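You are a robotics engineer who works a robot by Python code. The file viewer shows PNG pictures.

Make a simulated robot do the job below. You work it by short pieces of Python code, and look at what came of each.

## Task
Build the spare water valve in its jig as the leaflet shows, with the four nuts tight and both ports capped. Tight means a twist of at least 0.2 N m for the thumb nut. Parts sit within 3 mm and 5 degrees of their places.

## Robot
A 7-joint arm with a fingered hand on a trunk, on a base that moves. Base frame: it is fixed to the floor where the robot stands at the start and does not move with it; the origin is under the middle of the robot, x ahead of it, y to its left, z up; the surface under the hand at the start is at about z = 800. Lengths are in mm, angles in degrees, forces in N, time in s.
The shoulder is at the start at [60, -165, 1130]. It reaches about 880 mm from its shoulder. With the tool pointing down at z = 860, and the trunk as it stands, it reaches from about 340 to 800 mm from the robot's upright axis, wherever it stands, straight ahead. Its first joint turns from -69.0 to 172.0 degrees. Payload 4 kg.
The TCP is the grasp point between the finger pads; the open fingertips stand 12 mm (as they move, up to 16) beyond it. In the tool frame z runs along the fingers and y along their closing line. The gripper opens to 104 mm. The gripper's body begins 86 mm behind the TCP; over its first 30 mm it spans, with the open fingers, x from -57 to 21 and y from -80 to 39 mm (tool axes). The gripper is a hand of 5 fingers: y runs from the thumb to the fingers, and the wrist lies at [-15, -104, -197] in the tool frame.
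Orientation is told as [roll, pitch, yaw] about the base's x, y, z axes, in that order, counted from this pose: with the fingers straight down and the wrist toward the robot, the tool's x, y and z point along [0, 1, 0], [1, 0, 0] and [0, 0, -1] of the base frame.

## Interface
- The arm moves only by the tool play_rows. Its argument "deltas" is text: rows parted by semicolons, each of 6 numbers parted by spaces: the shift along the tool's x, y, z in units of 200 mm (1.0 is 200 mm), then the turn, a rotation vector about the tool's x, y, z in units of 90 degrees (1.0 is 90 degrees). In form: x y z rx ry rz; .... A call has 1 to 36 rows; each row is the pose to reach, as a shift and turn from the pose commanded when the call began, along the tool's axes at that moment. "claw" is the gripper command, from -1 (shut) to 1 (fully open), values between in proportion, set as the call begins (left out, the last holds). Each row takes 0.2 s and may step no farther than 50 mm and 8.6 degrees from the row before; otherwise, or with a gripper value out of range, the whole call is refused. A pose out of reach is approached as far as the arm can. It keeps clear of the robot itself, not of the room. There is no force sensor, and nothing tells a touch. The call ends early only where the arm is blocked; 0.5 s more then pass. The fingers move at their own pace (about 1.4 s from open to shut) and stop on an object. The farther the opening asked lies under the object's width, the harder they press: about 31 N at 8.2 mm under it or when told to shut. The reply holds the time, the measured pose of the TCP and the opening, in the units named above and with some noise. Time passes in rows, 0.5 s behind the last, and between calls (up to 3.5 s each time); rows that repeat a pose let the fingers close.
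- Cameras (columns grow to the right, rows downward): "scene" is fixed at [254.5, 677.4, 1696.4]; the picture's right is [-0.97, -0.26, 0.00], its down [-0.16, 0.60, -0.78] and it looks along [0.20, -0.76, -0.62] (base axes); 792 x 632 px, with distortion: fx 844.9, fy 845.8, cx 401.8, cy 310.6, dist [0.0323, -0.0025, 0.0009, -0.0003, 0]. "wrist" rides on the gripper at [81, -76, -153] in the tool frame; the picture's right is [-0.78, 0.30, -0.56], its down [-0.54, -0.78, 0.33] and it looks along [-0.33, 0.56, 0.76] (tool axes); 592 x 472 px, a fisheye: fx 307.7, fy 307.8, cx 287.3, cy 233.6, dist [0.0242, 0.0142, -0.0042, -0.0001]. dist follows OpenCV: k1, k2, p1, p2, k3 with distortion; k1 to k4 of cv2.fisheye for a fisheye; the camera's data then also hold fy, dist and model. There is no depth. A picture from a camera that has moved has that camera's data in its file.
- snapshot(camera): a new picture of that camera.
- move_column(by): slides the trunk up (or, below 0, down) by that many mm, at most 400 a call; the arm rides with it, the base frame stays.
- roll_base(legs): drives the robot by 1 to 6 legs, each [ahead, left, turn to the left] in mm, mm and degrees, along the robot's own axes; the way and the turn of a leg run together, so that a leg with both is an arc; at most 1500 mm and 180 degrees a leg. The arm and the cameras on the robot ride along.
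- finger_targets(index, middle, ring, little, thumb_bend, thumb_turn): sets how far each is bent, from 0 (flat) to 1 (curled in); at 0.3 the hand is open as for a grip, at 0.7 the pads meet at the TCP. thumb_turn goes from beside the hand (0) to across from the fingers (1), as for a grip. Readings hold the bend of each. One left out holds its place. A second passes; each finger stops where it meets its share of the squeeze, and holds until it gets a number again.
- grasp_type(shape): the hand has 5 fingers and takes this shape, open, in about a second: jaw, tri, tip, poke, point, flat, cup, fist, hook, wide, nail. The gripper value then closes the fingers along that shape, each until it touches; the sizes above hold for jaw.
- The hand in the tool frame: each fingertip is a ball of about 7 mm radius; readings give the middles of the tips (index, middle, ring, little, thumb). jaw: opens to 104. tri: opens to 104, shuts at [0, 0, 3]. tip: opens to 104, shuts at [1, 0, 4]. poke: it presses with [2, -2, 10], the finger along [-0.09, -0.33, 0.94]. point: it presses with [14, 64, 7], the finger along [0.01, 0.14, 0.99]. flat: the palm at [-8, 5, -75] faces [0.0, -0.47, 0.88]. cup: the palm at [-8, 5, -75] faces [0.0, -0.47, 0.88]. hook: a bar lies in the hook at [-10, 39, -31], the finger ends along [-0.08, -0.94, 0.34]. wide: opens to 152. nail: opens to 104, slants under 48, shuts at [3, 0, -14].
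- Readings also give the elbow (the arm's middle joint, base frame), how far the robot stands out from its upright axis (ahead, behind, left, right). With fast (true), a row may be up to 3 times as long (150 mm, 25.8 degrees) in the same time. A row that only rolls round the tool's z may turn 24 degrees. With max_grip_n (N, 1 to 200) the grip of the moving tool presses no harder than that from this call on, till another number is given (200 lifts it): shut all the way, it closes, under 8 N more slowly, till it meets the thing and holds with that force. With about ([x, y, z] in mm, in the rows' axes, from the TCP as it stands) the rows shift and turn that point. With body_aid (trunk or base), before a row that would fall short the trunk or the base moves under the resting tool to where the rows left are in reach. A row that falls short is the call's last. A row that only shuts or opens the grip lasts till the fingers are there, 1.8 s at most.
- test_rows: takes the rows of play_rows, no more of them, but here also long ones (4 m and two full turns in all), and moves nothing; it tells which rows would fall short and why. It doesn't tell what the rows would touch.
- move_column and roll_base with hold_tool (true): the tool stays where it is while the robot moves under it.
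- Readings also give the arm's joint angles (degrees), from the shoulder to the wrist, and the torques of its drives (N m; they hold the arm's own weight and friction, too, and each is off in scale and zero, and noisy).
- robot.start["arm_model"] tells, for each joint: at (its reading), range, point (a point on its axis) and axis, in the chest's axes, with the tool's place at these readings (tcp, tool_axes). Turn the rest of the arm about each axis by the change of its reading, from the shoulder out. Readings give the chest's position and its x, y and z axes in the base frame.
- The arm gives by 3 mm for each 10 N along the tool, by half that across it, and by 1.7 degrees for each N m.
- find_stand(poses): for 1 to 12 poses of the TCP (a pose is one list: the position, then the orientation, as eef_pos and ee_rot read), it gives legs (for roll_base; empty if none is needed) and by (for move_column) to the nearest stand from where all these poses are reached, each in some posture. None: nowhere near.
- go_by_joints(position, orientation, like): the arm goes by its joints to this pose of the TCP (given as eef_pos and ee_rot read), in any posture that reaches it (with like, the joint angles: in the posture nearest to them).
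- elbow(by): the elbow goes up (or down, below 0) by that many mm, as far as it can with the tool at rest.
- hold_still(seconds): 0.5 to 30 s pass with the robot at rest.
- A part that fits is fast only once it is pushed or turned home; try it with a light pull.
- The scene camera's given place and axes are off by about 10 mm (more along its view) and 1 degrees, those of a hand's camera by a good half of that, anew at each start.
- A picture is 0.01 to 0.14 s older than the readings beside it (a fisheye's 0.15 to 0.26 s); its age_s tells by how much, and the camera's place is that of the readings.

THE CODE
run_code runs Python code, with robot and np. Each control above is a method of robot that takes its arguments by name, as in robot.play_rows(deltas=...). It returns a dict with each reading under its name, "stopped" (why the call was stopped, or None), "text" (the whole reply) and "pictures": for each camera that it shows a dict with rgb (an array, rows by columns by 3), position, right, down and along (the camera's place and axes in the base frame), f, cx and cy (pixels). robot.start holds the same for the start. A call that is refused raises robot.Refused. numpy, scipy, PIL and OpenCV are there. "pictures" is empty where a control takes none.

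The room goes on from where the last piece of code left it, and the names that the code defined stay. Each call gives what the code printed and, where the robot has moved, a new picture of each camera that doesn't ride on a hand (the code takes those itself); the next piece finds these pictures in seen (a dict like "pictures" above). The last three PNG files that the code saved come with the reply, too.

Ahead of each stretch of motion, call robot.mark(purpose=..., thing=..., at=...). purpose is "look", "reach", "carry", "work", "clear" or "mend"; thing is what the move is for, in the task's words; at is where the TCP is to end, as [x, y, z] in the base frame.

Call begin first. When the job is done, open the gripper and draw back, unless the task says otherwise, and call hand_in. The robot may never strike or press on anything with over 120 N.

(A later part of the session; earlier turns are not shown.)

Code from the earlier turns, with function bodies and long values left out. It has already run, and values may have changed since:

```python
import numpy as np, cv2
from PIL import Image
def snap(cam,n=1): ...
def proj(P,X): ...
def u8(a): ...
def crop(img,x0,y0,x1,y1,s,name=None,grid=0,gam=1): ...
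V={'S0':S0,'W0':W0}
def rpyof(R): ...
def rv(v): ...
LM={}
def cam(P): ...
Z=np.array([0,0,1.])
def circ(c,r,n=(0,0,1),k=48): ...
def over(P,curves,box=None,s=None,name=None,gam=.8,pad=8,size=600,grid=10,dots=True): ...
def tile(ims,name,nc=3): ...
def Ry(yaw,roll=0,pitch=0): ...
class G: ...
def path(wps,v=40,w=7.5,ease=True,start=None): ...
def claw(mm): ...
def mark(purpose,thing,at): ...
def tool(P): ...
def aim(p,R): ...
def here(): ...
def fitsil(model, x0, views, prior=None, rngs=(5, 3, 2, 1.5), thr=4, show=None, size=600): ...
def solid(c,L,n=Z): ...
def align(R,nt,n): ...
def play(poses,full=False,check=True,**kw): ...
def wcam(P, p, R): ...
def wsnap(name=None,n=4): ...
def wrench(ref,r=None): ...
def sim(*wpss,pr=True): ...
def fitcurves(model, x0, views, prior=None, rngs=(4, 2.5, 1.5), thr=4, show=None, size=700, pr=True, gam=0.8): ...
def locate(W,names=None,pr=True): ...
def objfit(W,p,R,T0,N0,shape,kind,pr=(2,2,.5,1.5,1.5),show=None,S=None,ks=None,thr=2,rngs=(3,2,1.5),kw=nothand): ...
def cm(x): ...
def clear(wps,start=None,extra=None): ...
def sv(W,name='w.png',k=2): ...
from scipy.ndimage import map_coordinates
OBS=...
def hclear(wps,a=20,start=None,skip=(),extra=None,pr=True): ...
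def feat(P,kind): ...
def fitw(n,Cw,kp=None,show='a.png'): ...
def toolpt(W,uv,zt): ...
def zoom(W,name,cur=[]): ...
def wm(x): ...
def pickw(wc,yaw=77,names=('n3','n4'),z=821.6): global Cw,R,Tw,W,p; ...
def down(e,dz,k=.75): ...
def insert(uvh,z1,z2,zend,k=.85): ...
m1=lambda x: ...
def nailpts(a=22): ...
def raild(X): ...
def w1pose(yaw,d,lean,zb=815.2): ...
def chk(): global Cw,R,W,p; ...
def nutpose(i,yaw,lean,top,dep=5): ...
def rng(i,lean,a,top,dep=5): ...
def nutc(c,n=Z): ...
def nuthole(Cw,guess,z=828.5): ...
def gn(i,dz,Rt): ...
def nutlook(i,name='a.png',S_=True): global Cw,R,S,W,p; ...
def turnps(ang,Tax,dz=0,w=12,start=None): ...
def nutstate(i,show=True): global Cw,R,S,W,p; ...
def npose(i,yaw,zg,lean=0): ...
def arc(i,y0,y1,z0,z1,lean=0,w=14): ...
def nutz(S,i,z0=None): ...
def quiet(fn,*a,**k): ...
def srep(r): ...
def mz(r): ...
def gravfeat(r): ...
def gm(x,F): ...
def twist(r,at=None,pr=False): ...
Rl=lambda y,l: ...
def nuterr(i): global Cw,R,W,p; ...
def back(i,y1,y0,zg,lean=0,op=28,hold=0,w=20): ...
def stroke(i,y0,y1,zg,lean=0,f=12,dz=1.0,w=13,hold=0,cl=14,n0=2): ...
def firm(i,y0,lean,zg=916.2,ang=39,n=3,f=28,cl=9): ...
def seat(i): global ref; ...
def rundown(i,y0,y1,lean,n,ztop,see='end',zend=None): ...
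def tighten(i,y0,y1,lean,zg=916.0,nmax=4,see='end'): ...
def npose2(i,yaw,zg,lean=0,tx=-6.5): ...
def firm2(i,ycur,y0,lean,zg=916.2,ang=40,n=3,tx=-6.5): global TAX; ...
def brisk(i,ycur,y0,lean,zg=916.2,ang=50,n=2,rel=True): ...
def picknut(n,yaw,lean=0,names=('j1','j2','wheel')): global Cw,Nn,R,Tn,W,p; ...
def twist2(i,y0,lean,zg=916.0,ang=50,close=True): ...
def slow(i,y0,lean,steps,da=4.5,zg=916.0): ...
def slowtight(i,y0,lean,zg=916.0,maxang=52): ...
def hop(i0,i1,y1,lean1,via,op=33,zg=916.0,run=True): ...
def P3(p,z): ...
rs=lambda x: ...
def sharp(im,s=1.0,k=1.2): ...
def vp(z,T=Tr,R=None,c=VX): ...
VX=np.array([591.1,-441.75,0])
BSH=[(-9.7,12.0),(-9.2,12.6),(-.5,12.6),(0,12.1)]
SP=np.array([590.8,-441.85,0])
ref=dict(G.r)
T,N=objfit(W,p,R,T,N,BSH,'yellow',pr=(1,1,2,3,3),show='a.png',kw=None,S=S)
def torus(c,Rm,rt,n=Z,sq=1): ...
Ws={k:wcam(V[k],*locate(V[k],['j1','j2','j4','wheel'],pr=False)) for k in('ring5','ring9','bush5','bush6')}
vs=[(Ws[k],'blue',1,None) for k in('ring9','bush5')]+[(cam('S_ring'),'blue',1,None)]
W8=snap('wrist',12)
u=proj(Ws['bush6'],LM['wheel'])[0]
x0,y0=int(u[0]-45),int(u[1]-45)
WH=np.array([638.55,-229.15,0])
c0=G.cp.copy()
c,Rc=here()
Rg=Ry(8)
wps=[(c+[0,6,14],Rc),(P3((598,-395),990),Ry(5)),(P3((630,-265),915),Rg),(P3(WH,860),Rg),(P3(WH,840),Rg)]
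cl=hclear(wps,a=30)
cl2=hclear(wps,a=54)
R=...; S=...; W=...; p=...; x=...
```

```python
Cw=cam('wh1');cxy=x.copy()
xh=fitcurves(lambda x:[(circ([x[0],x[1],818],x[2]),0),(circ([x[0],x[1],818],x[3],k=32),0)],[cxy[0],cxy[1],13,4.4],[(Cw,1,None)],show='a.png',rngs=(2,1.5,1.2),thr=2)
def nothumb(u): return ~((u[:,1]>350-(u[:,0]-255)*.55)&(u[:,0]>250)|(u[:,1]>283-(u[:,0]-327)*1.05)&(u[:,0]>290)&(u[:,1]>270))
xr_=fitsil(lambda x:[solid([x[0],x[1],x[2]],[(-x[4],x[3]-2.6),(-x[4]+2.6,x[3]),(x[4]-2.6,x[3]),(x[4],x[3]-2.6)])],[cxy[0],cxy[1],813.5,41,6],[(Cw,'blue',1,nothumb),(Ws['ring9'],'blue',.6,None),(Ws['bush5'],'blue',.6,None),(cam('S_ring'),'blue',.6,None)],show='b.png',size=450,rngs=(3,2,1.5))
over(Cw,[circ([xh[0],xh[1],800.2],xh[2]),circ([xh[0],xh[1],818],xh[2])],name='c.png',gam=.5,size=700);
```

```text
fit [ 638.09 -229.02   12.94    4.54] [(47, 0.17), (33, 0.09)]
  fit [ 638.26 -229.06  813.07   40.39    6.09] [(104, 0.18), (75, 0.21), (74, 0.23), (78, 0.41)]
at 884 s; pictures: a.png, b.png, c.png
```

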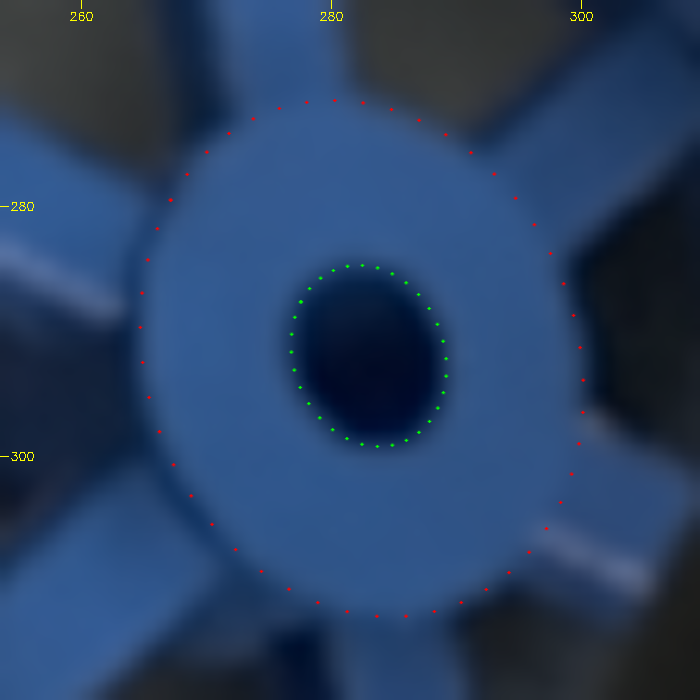

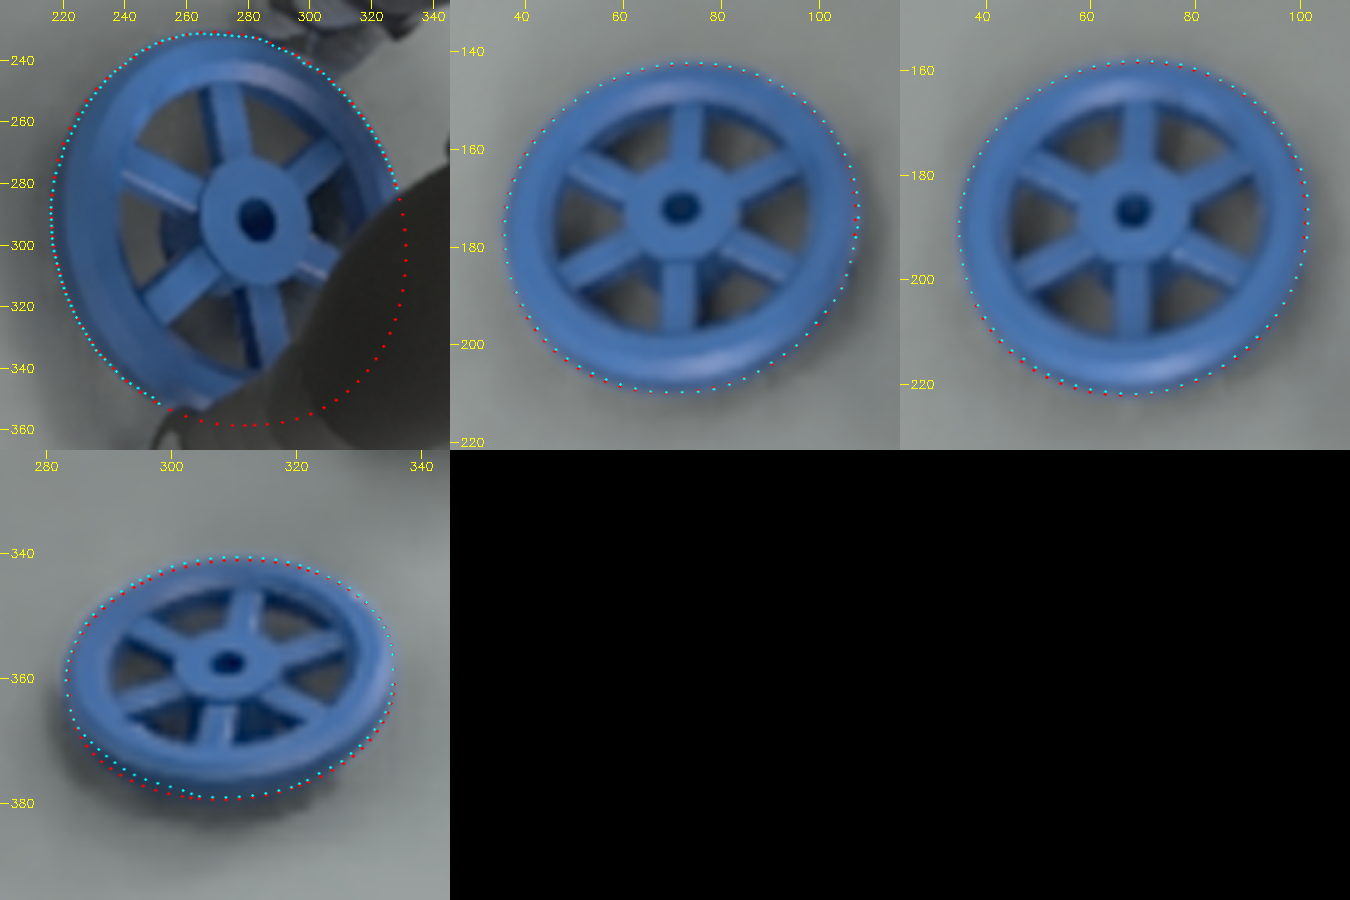

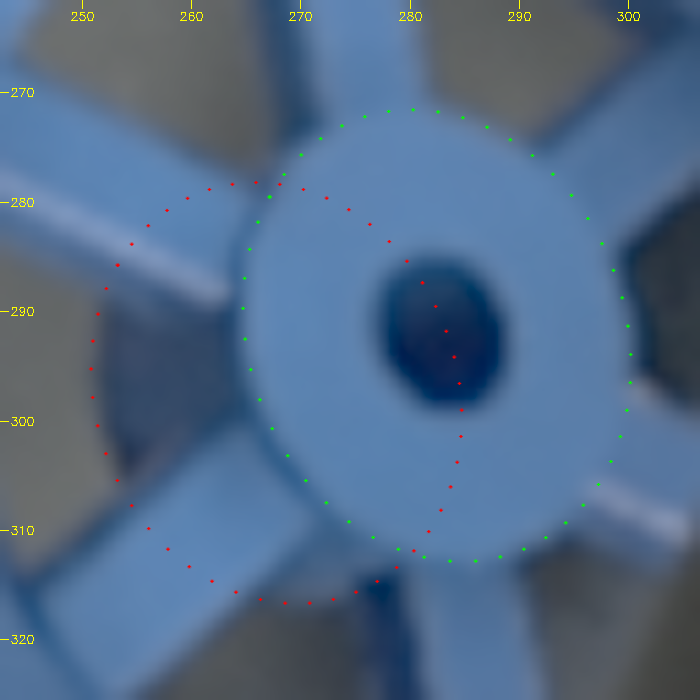

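```python
pz=G.cp+R@np.array([.4,.4,0])+[0,0,1.0]
r=play([(pz,G.cR)]*5,full=True,claw=claw(70),max_grip_n=14,check=False)
WSH=[(-11,37.8),(-8.4,40.4),(-1.4,40.4),(1.2,37.8)]
def wfit(W,p,R,T0,N0,S=None,show=None,pr=(2,2,2,3,3)):
    T,N=objfit(W,p,R,T0,N0,WSH,'blue',pr=pr,show=show,kw=nothumb,S=S,rngs=(4,2.5,1.5))
    Cw=wcam(W,p,R);c=p+R@T;n=R@N
    a=np.cross(n,[1,0,0]);a/=np.linalg.norm(a);b=np.cross(n,a)
    x=fitcurves(lambda x:[(circ(c+x[0]*a+x[1]*b,12.94,n),0),(circ(c+x[0]*a+x[1]*b,4.54,n,k=32),0)],[0,0],[(Cw,1,None)],rngs=(2,1.5,1.2),thr=2)
    T2=R.T@(c+x[0]*a+x[1]*b-p)
    print('T rim',np.round(T,2),'T hub',np.round(T2,2),'N',np.round(N,3),'hub bottom',np.round(p+R@(T2-17.8*N),2),'n',np.round(n,3))
    return T2,N
if r['gripper_width']>72:
    mark('carry','blue handwheel',P3(VX,979))
    c0=G.cp.copy()
    r=play([(c0+[0,0,d],G.cR) for d in (4,12,22,30,34,34,34)],full=True,check=False)
    W=wsnap('wh2',6);p,R=tool(W);S=snap('scene',6);sv(W,'w.png',2)
    T,N=wfit(W,p,R,np.array([.3,.5,-2.5]),np.array([0,0,-1.]),S=S,show='a.png')
```

```text
t 885.0 pos [637.4, -228.9, 815.1] rot [0.3, -0.2, 7.9] w 78.0 | meas-cmd [-0.7 -1.5 -2.4] [ 0.3 -0.2 -0.1] | q [57, 34, -85, 96, 30, -55, 57] 
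   tips [[8.9, 45.8, 4.3], [-9.0, 45.8, 4.1], [-25.0, -6.8, -62.5], [-35.8, -7.8, -67.4], [-0.6, -43.6, 4.1]] bend [0.4, 0.4, 1.0, 1.0, 0.41, 0.99] tq [15.2, 2.12, 7.34, 3.53, -0.52, 0.36, -0.03]
t 886.5 pos [637.2, -229.7, 851.1] rot [0.3, -0.2, 7.9] w 76.9 | meas-cmd [-0.9 -2.3 -0.4] [ 0.3 -0.2 -0.1] | q [61, 35, -85, 100, 34, -58, 56] 
   tips [[8.9, 45.8, 4.3], [-9.0, 45.8, 4.1], [-26.3, -5.1, -65.6], [-37.4, -5.6, -71.0], [0.7, -43.7, 2.5]] bend [0.4, 0.4, 1.0, 1.0, 0.41, 0.99] tq [15.69, 2.19, 7.82, 3.37, -0.53, 0.4, 0.02]
  fit [-0.71  1.25 -0.35 -0.51  0.04] [(101, 0.13), (74, 0.15)]
  fit [0.08 0.05] [(43, 0.26), (33, 0.07)]
T rim [-0.41  1.75 -2.85] T hub [-0.33  1.71 -2.85] N [ 0.01  0.   -1.  ] hub bottom [ 639.66 -229.85  836.06] n [-0.  0.  1.]
at 887 s; pictures: scene, w.png, a.png
```

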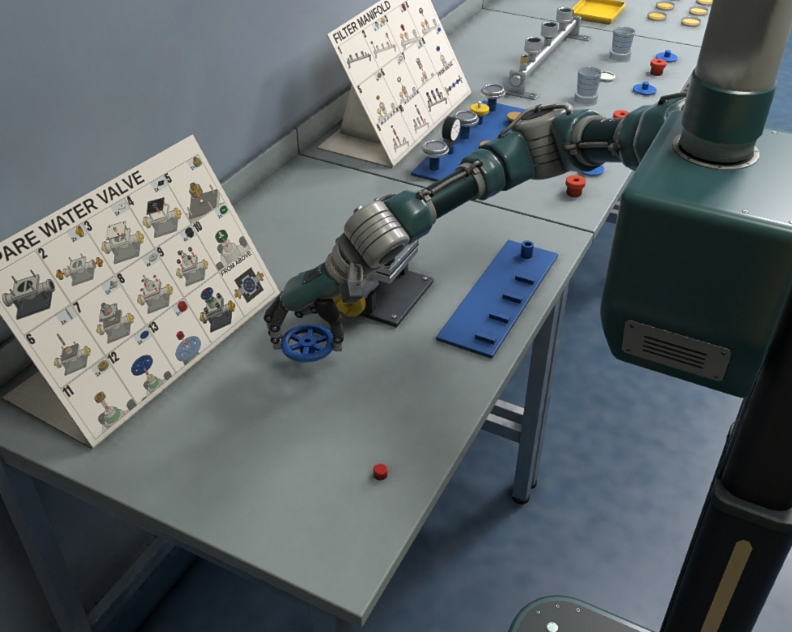

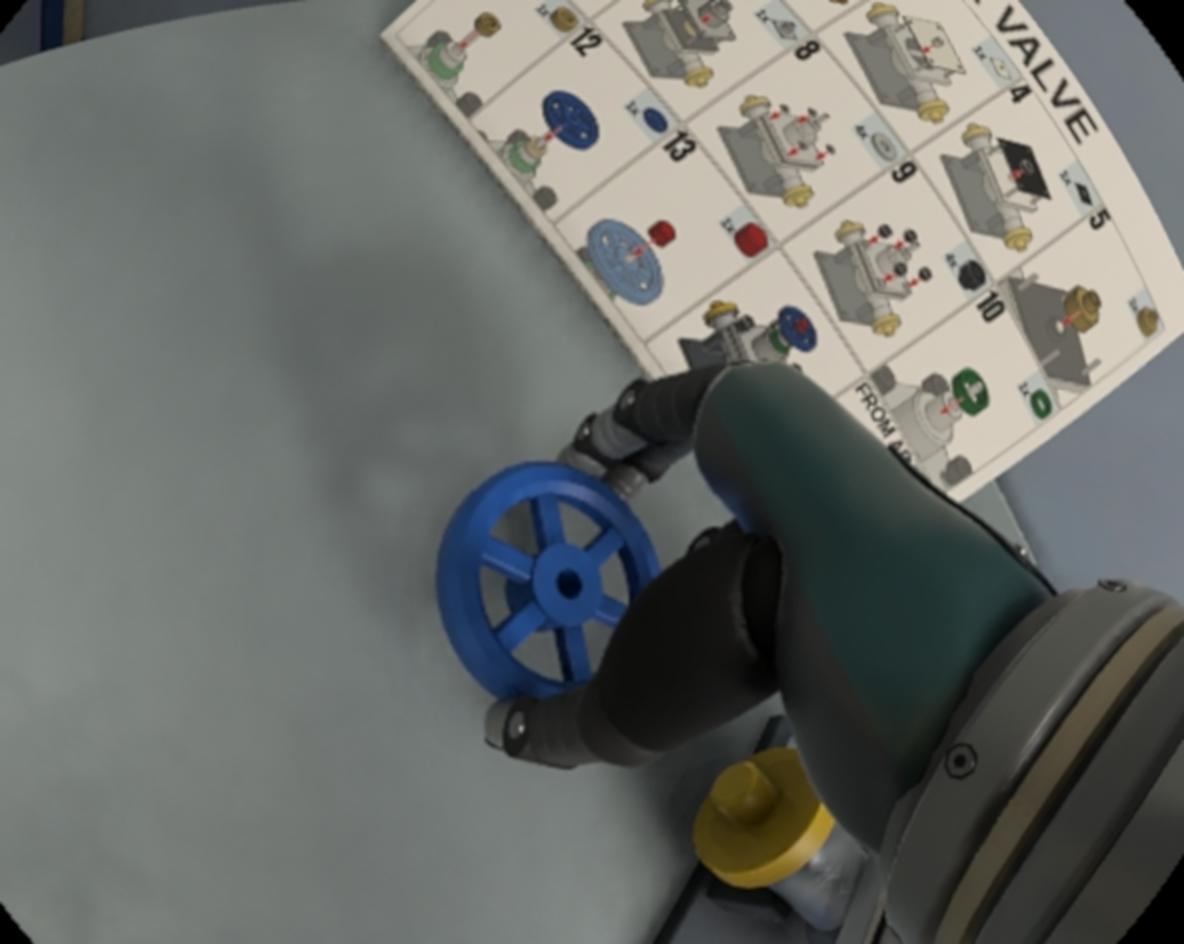

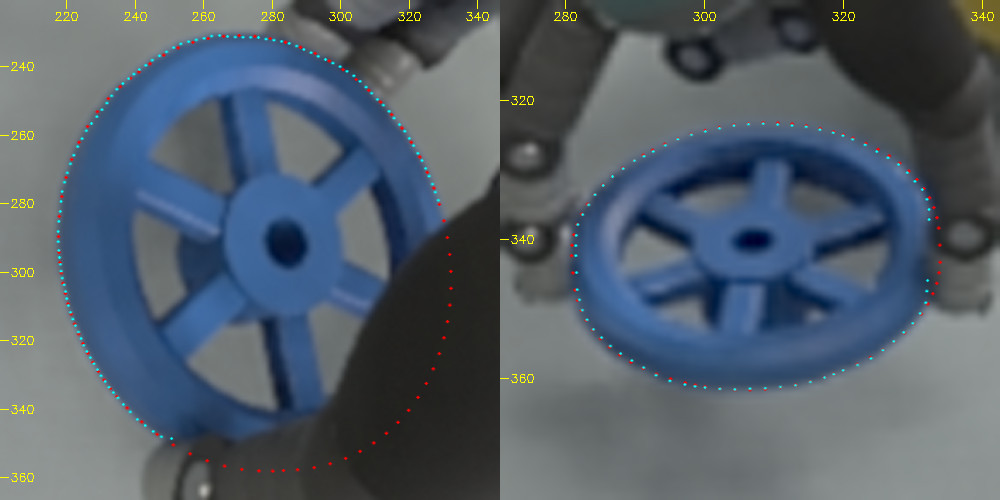

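```python
print(LM.get('lf3'))
l1,l2=LM['lf1'],LM['lf2'];l3=np.array(globals().get('lf3',[895,-430,1064]),float)
ex_=(l1-l2)/np.linalg.norm(l1-l2);ey_=l3-l1;ey_-=ex_*(ey_@ex_);ey_/=np.linalg.norm(ey_);Lw=np.linalg.norm(l1-l2);print(Lw,np.linalg.norm(l3-l1))
def rect(Cc,x0,x1,y0,y1,s=8):
    xs=np.arange(x0,x1,1/s);ys=np.arange(y1,y0,-1/s);X,Y=np.meshgrid(xs,ys);Pp=l2+X.reshape(-1,1)*ex_+Y.reshape(-1,1)*ey_
    u=proj(Cc,Pp).astype(np.float32);return cv2.remap(sharp(Cc['rgb'].astype(np.float32),.9,1.3).astype(np.float32),u[:,0].reshape(X.shape),u[:,1].reshape(X.shape),cv2.INTER_CUBIC)
g_=lambda im:u8(255*(np.clip(im,0,255)/255)**.6)
W16=wsnap('wh2b',16)
ims=[g_(rect(c_,80,420,0,100,5.5)) for c_ in (cam('wh1'),cam('wh2b'),Ws['ring5'],Ws['ring9'])]
Image.fromarray(np.vstack(ims[:2])).save('a.png');Image.fromarray(np.vstack(ims[2:])).save('b.png')
```

```text
None
419.76401756372144 299.91282342266885
at 887 s; pictures: a.png, b.png
```

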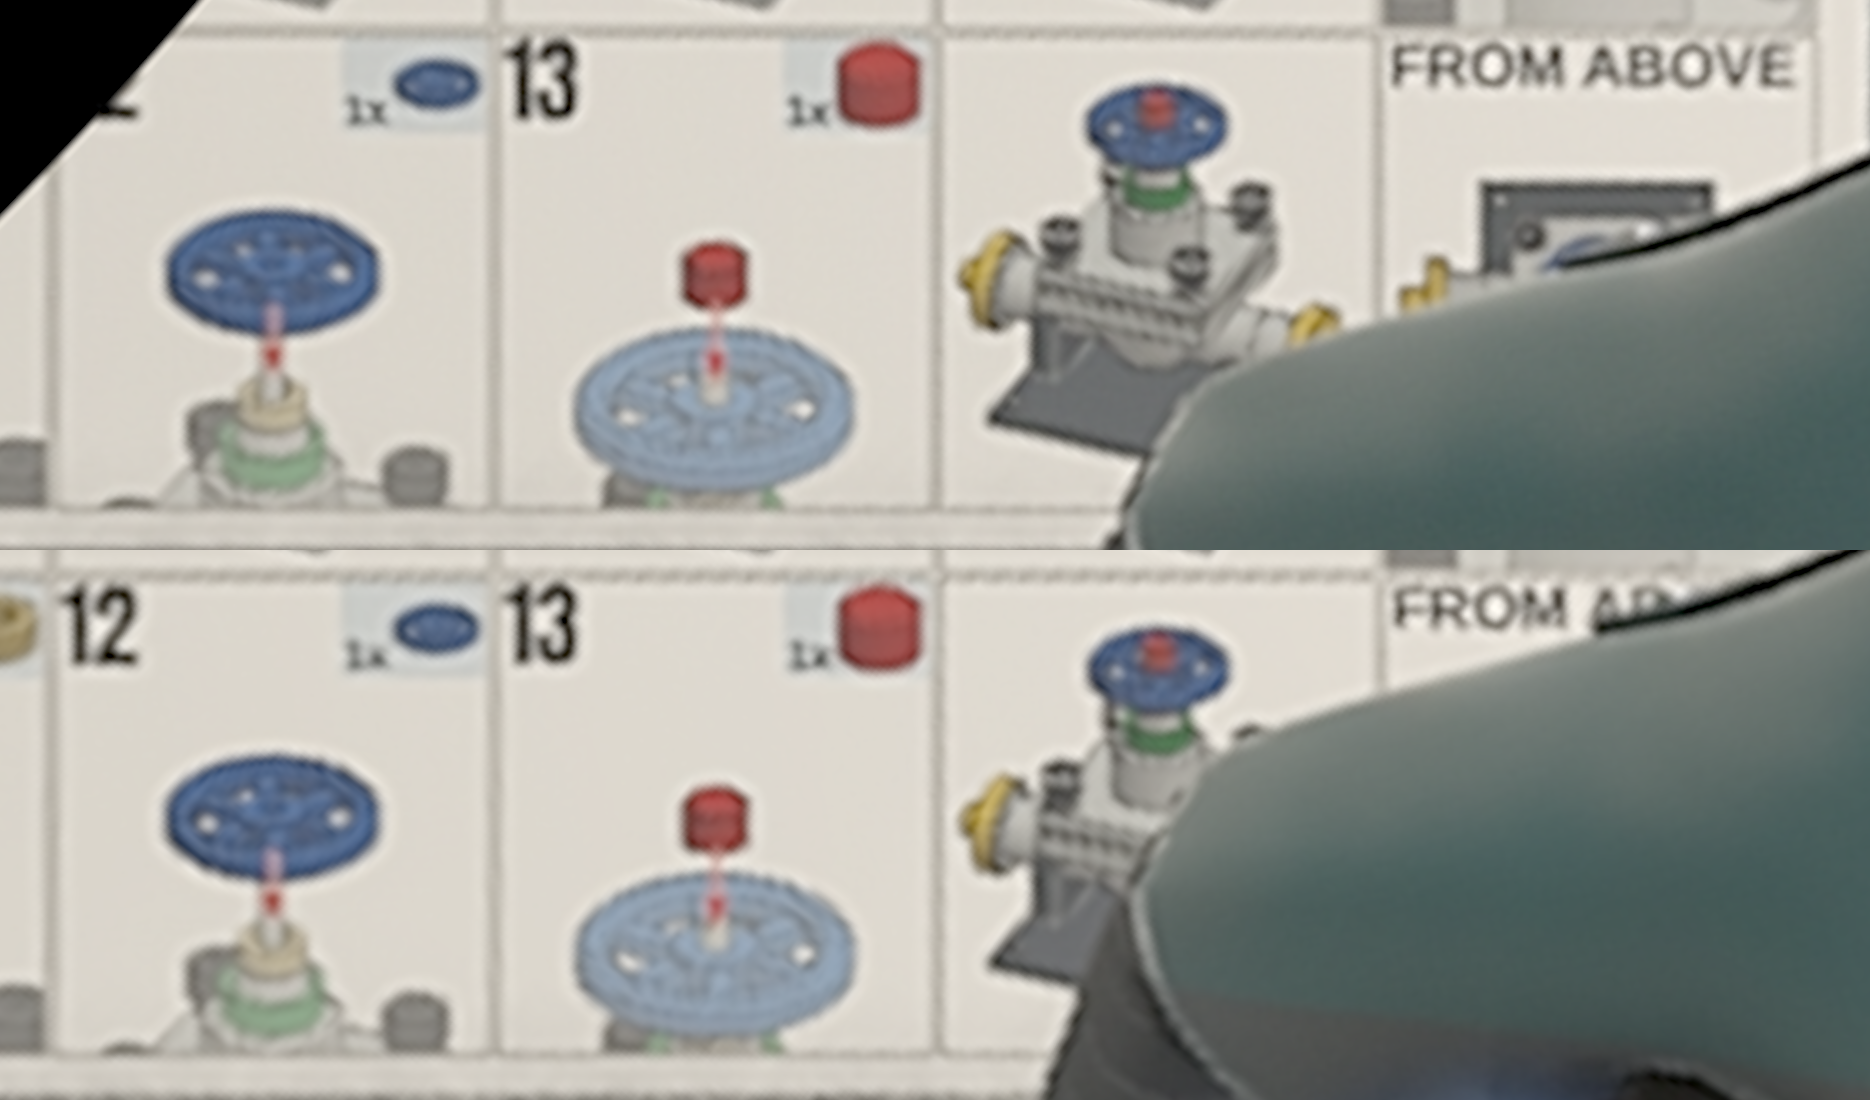

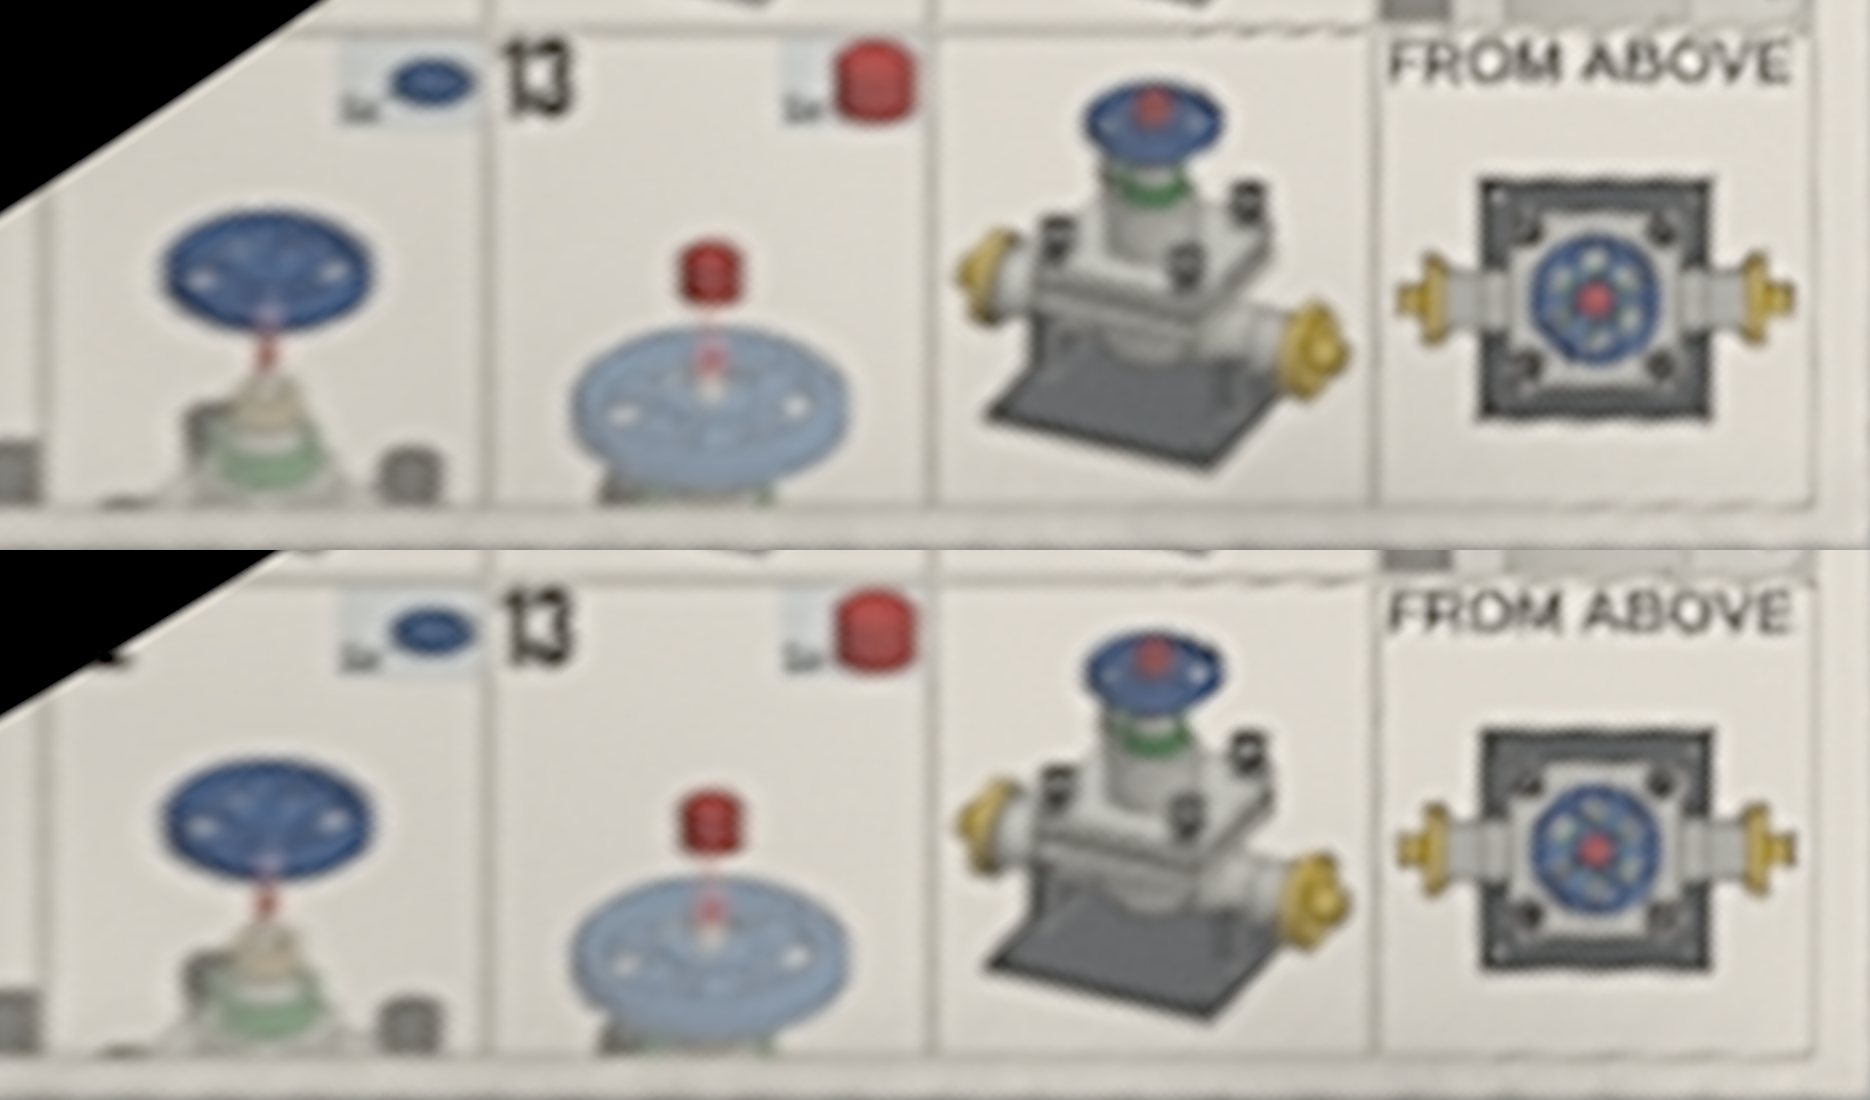

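```python
def spokes(Cw,c,n=Z,show=None):
    th=np.arange(0,360,2.);F=feat(Cw,'blue');L=Cw['rgb'][...,2].astype(np.float32)
    pr_=np.mean([map_coordinates(L,proj(Cw,c+np.c_[r_*np.cos(np.radians(th)),r_*np.sin(np.radians(th)),0*th-1.5]).T[::-1],order=1) for r_ in (19,21,23,25)],0)
    a=np.degrees(np.angle(np.sum((pr_-pr_.mean())*np.exp(6j*np.radians(th)))))/6%60
    if show: over(Cw,[np.array([c+[r_*np.cos(np.radians(a+k*60)),r_*np.sin(np.radians(a+k*60)),-1.5] for r_ in range(14,32,2)]) for k in range(6)],name=show,gam=.6,size=700)
    return a
p,R=tool(W16);a=spokes(wcam(W16,p,R),p+R@T,show='a.png');print(a,rpyof(R))
print([spokes(c_,P3((638.3,-229.05),818)) for c_ in (Ws['ring9'],Ws['bush5'],cam('S_ring'),cam('wh1'))])
```

```text
44.290954653153655 [ 0.28 -0.2   8.01]
[np.float64(41.50118847940569), np.float64(41.2000630069475), np.float64(41.13254901972542), np.float64(41.9423439470858)]
at 887 s; pictures: a.png
```

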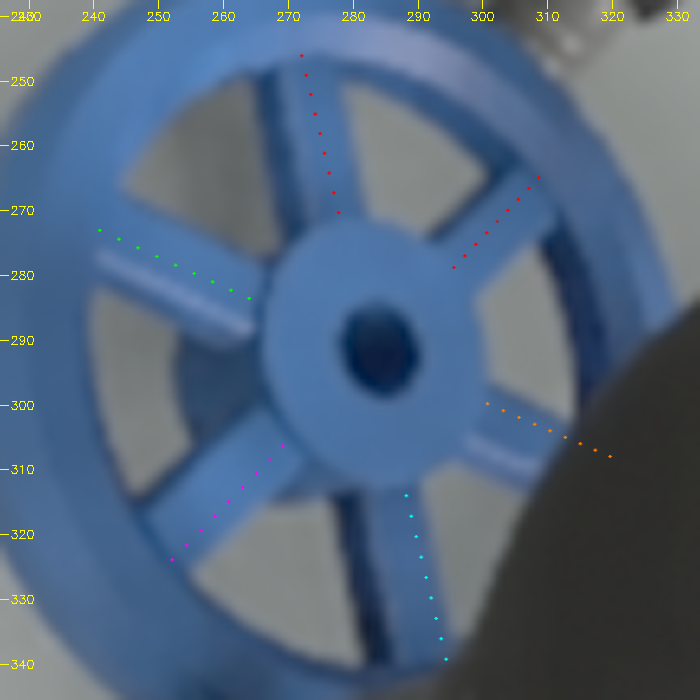

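```python
G.op=np.array([.5,-1.3,-1.2]);G.oR=rv([0,0,.3])
Tb=T-17.8*N;Rv=Ry(-16);Rv=align(Rv,N,Z)
c,Rc=here()
wps=[(c+[-3,-12,55],Ry(5)),(P3((615,-335),1005),Ry(-7)),(vp(1008,Tb,c=SP)+[4,16,0],Rv),(vp(1005,Tb,c=SP),Rv)]
ex=np.vstack([circ([-.3,1.7,z],r) for z,r in((8,40.4),(8,25),(15,13),(15,4.5))])
OBS['capL']=(np.array([612.,-344]),30,810,875)
cl=hclear(wps,a=45,extra=ex);clear(wps);sim(wps+[(vp(964,Tb,c=SP),Rv)])
if cl[0]>8:
    ps=path([aim(*w) for w in wps],v=34,w=6);fin=path([aim(vp(991.5,Tb,c=SP),Rv)],v=6,start=ps[-1],ease=False)
    r=play(ps+fin+fin[-1:]*3,full=True)
    W=wsnap('wh3',8);p,R=locate(W,['j1','j2','j4']);S=snap('scene',10);sv(W,'w.png',2)
    T,N=wfit(W,p,R,T,N,S=S,show='a.png')
    Cw=wcam(W,p,R);cur=[circ(P3(VX,954),14),circ(P3(VX,963.8),12.5,k=24),circ(P3(SP,988.6),4,k=24),circ(p+R@(T-17.8*N),13,R@N,k=24)]
    tile([over(Cw,cur,size=800,gam=.6),over(cam(S),cur,size=800,gam=.7)],'b.png')
```

```text
clearance [(np.float64(15.9), 'sp2', 'part', [589, -441, 1020]), (np.float64(40.1), 'capL', 'part', [637, -237, 889]), (np.float64(40.8), 'bush', 'part', [589, -441, 1020])]
leaflet clearance [328.0, 356.0, 141.0, 180.0, 219.0, 122.0, 140.0, 338.0, 296.0]
  0      [68, 65, -75, 113, 49, -67, 58] margin j4 29  elbz 1119 sp 192 elb [213, -598, 1185]
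t 890.0 pos [589.7, -440.9, 1007.2] rot [0.6, -0.1, -16.1] w 77.9 | meas-cmd [ 0.9 -1.2 -0.4] [ 0.1 -0.1  0.2] | q [70, 64, -72, 114, 52, -71, 57] 
   tips [[8.4, 45.3, 4.5], [-10.5, 44.5, 4.0], [-24.9, -3.5, -65.7], [-37.4, -5.6, -71.0], [0.0, -44.5, 3.9]] bend [0.4, 0.41, 1.0, 1.0, 0.41, 0.99] tq [13.64, 4.36, 8.4, 1.23, -0.61, 0.35, -0.07]
  locate ['j1', 'j2', 'j4'] [-0.31 -0.14 -0.18 -0.01  0.02  0.  ] res 0.23
  fit [ 0.49 -0.4  -0.75 -0.19  0.52] [(101, 0.18), (63, 0.16)]
  fit [0.22 0.04] [(48, 0.39), (33, 0.11)]
T rim [ 0.16  1.31 -3.6 ] T hub [ 0.36  1.21 -3.6 ] N [ 0.01  0.01 -1.  ] hub bottom [ 590.08 -440.78  992.33] n [ 0.01 -0.    1.  ]
at 890 s; pictures: scene, w.png, a.png, b.png
```

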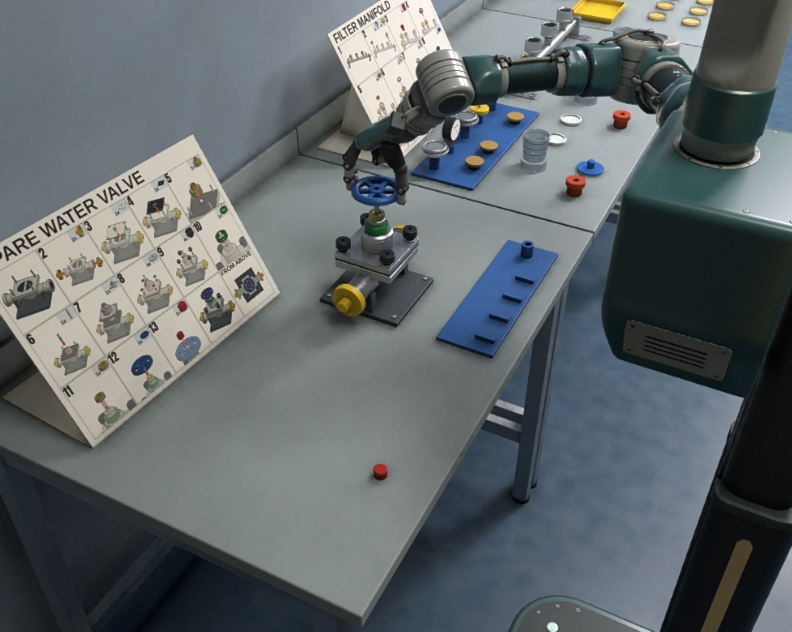

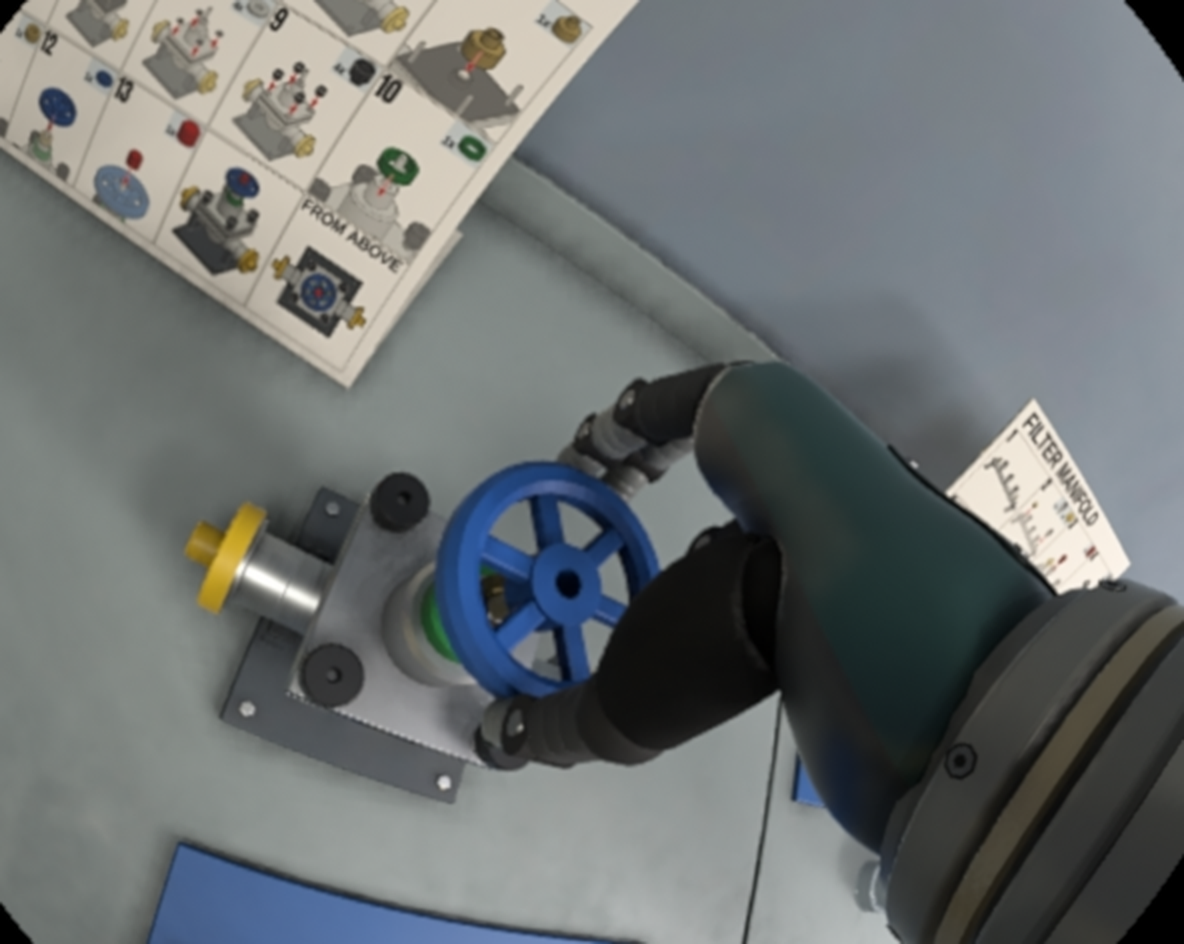

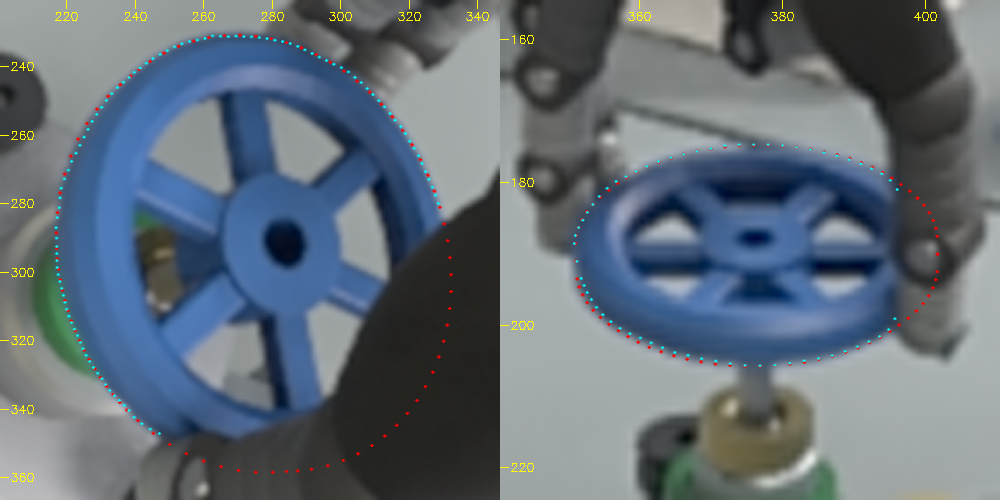

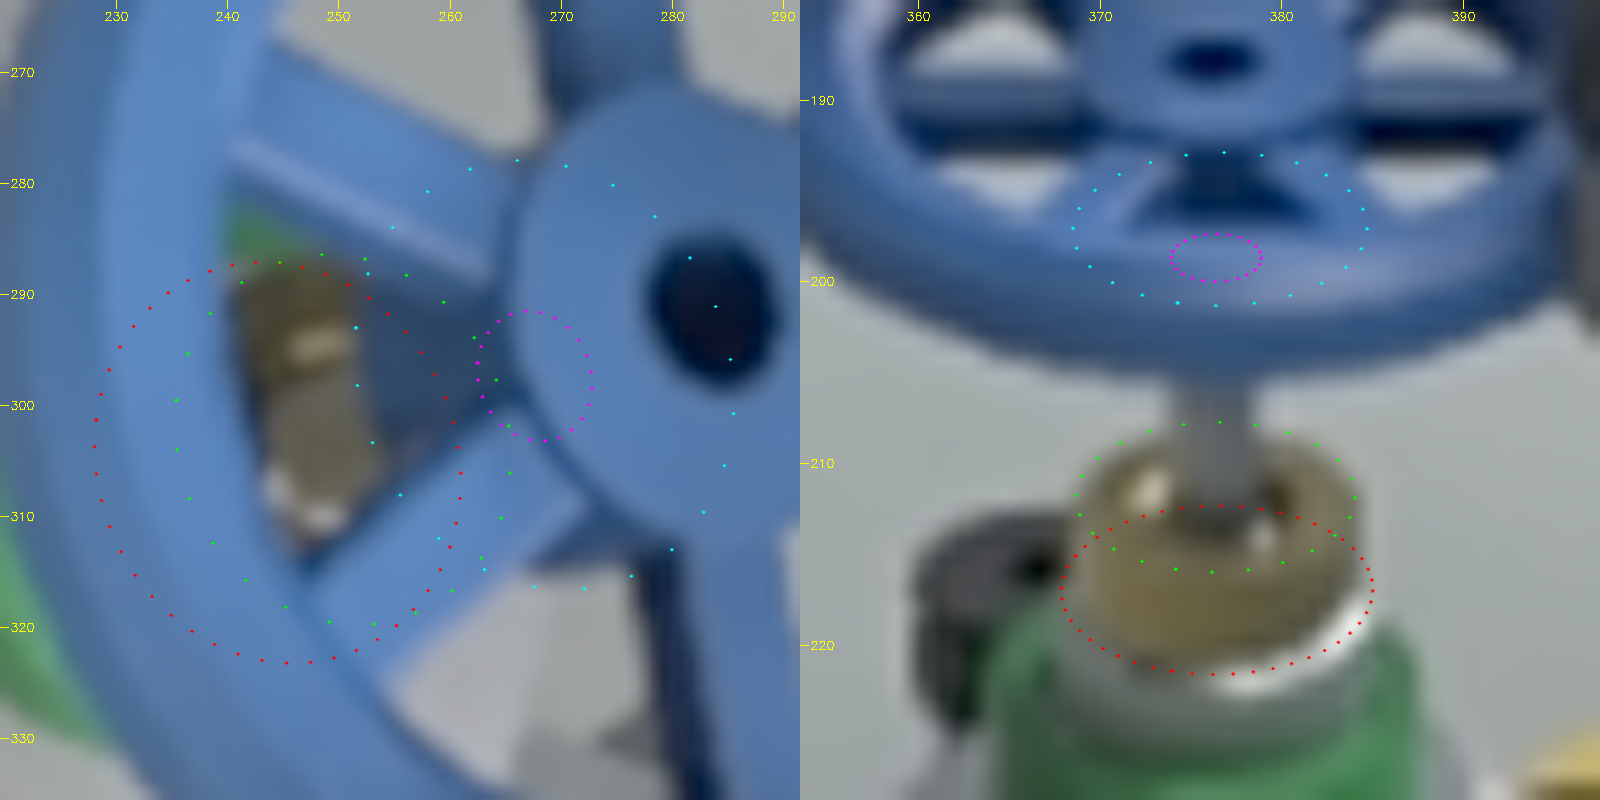

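```python
ref=dict(G.r);c0=G.cp+[.45,-.65,0]
r=play([(c0+[0,0,-d],G.cR) for d in (.5,1.5,3,5,7.5,10,10,10)],full=True,check=False)
W=wsnap('wh4',6);p,R=locate(W,['j1','j2','j4']);S=snap('scene',8)
T,N=wfit(W,p,R,np.array([0,1.5,-3.]),N,S=S,show='a.png');print(wrench(ref))
```

```text
t 891.7 pos [589.9, -442.4, 996.5] rot [0.6, -0.1, -16.1] w 78.0 | meas-cmd [ 0.7 -2.  -1.1] [ 0.1 -0.1  0.2] | q [69, 64, -72, 114, 51, -70, 58] 
   tips [[8.4, 45.3, 4.5], [-10.5, 44.5, 4.0], [-24.9, -3.5, -65.7], [-37.4, -5.6, -71.0], [0.0, -44.5, 3.9]] bend [0.4, 0.41, 1.0, 1.0, 0.4, 0.99] tq [12.84, 4.05, 8.42, 1.38, -0.6, 0.31, 0.0]
  locate ['j1', 'j2', 'j4'] [-0.26  0.45  0.06  0.03  0.01  0.  ] res 0.28
  fit [-0.02 -0.32 -0.62 -0.08  0.06] [(101, 0.16), (63, 0.18)]
  fit [0.16 0.08] [(45, 0.45), (33, 0.12)]
T rim [-0.02  1.18 -3.62] T hub [ 0.11  1.06 -3.62] N [ 0.01  0.01 -1.  ] hub bottom [ 590.12 -441.5   982.3 ] n [ 0.01 -0.    1.  ]
(array([ 0.2,  0.2, -0.7]), array([-0.02, -0.01, -0.08]))
at 892 s; pictures: scene, a.png
```

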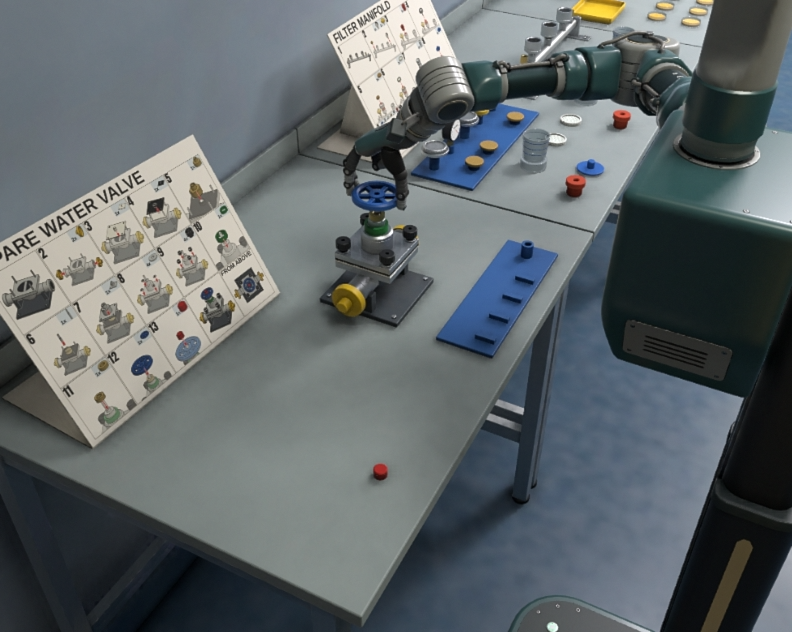

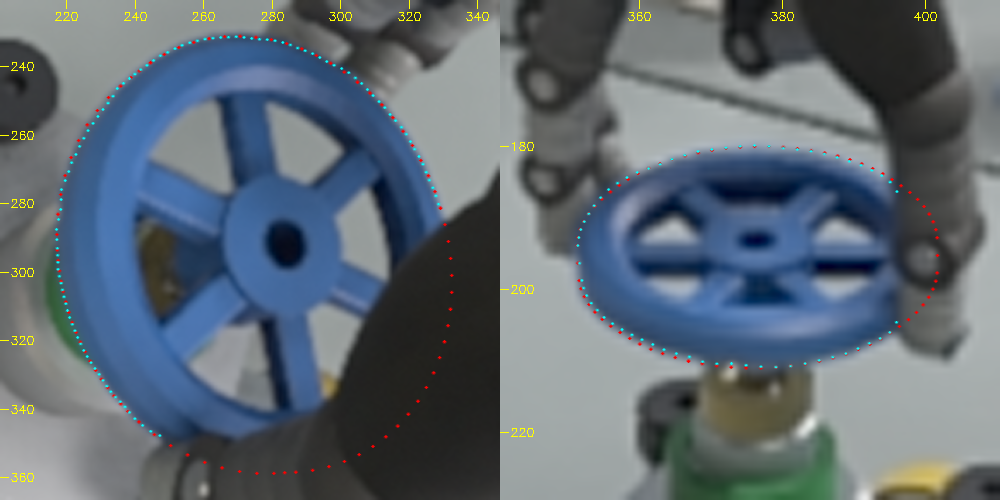

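```python
c0=G.cp+[.2,0,0]
r=play([(c0+[0,0,-d],G.cR) for d in (2.5,6,10,13.5,16,18,19.5,19.5,19.5)],full=True,check=False)
W=wsnap('wh5',6);p,R=locate(W,['j1','j2','j4']);S=snap('scene',8)
T,N=wfit(W,p,R,np.array([0,1.5,-3.]),N,S=S,show='a.png');print(wrench(ref),p,'spokes',spokes(wcam(W,p,R),p+R@T))
```

```text
t 893.6 pos [590.9, -440.8, 977.6] rot [0.6, -0.1, -16.1] w 78.0 | meas-cmd [ 1.5 -0.4 -0.5] [ 0.1 -0.1  0.2] | q [68, 64, -74, 113, 49, -68, 59] 
   tips [[8.4, 45.3, 4.5], [-10.5, 44.5, 4.0], [-24.9, -3.5, -65.7], [-37.4, -5.6, -71.0], [0.0, -44.5, 3.9]] bend [0.4, 0.41, 1.0, 1.0, 0.4, 0.99] tq [12.24, 4.11, 7.06, 0.93, -0.56, 0.14, -0.08]
  locate ['j1', 'j2', 'j4'] [ 0.26 -0.61  0.4  -0.03 -0.02 -0.02] res 0.42
  fit [ 0.18 -0.65 -1.22 -0.71  0.19] [(101, 0.19), (63, 0.15)]
  fit [0.31 0.17] [(36, 0.58), (24, 0.27)]
T rim [ 0.18  0.85 -4.22] T hub [ 0.44  0.6  -4.22] N [ 0.03  0.01 -1.  ] hub bottom [ 591.01 -441.3   964.29] n [0.02 0.01 1.  ]
(array([ 0.7, -0.4, -3.3]), array([-0.03, -0.01, -0.03])) [ 590.64 -441.31  977.86] spokes 19.42985569649816
at 894 s; pictures: scene, a.png
```

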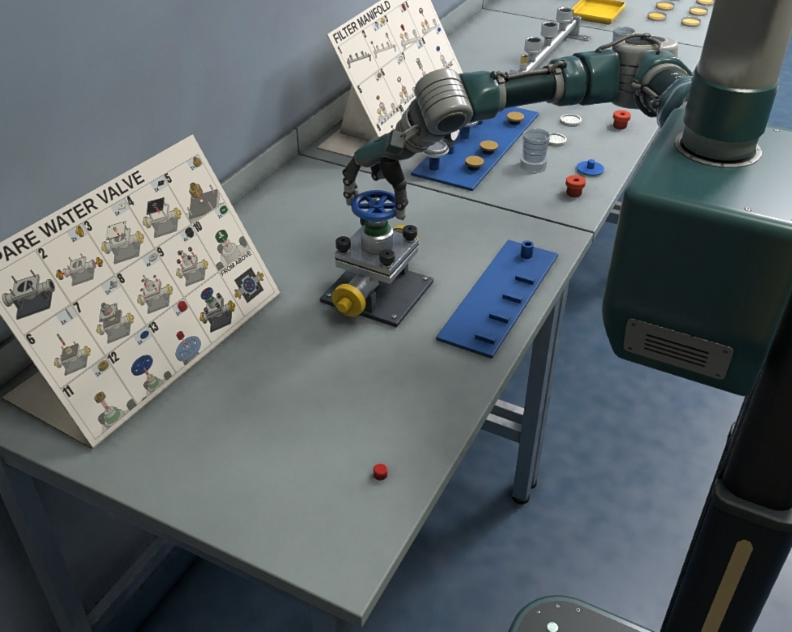

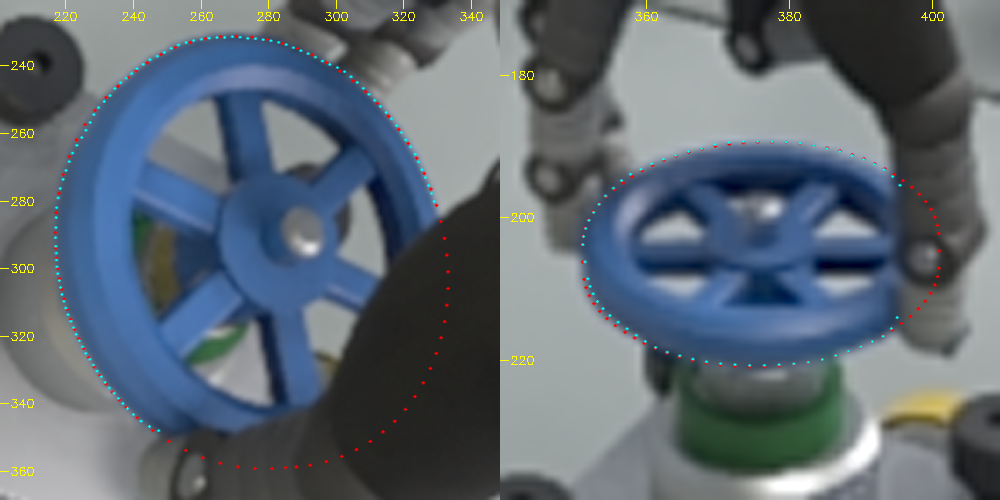

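```python
mark('work','blue handwheel',G.cp+[0,0,-3])
c0=G.cp+[-.3,-.4,0]
r=play([(c0+[0,0,-d],G.cR) for d in (1.5,3,3,3)],full=True,check=False)
W=wsnap('wh6',6);p,R=locate(W,['j1','j2','j4']);S=snap('scene',8)
T,N=wfit(W,p,R,np.array([0,1.5,-3.]),N,S=S,show='a.png');print(wrench(ref),p,'spokes',spokes(wcam(W,p,R),p+R@T))
```

```text
t 894.5 pos [590.9, -440.9, 977.1] rot [0.7, -0.2, -16.1] w 77.9 | meas-cmd [ 1.8 -0.1  2. ] [ 0.1 -0.2  0.2] | q [67, 64, -74, 113, 48, -67, 59] 
   tips [[8.4, 45.3, 4.5], [-10.5, 44.5, 4.0], [-24.9, -3.5, -65.7], [-37.4, -5.6, -71.0], [0.0, -44.5, 3.9]] bend [0.4, 0.41, 1.0, 1.0, 0.4, 0.99] tq [10.02, 4.77, 5.46, 0.13, -0.31, -0.17, -0.1]
  locate ['j1', 'j2', 'j4'] [ 0.16 -0.19  0.36 -0.01 -0.02 -0.03] res 0.34
  fit [ 0.24 -0.61 -1.52  0.08 -0.09] [(102, 0.17), (63, 0.14)]
  fit [0.22 0.12] [(39, 0.39), (25, 0.33)]
T rim [ 0.24  0.89 -4.52] T hub [ 0.41  0.72 -4.52] N [ 0.03  0.01 -1.  ] hub bottom [ 591.05 -441.43  964.28] n [0.01 0.01 1.  ]
(array([ 1. , -1. , -7.8]), array([ 0.01, -0.01, -0.05])) [ 590.5  -441.4   977.55] spokes 19.947318439694353
at 895 s; pictures: scene, a.png
```

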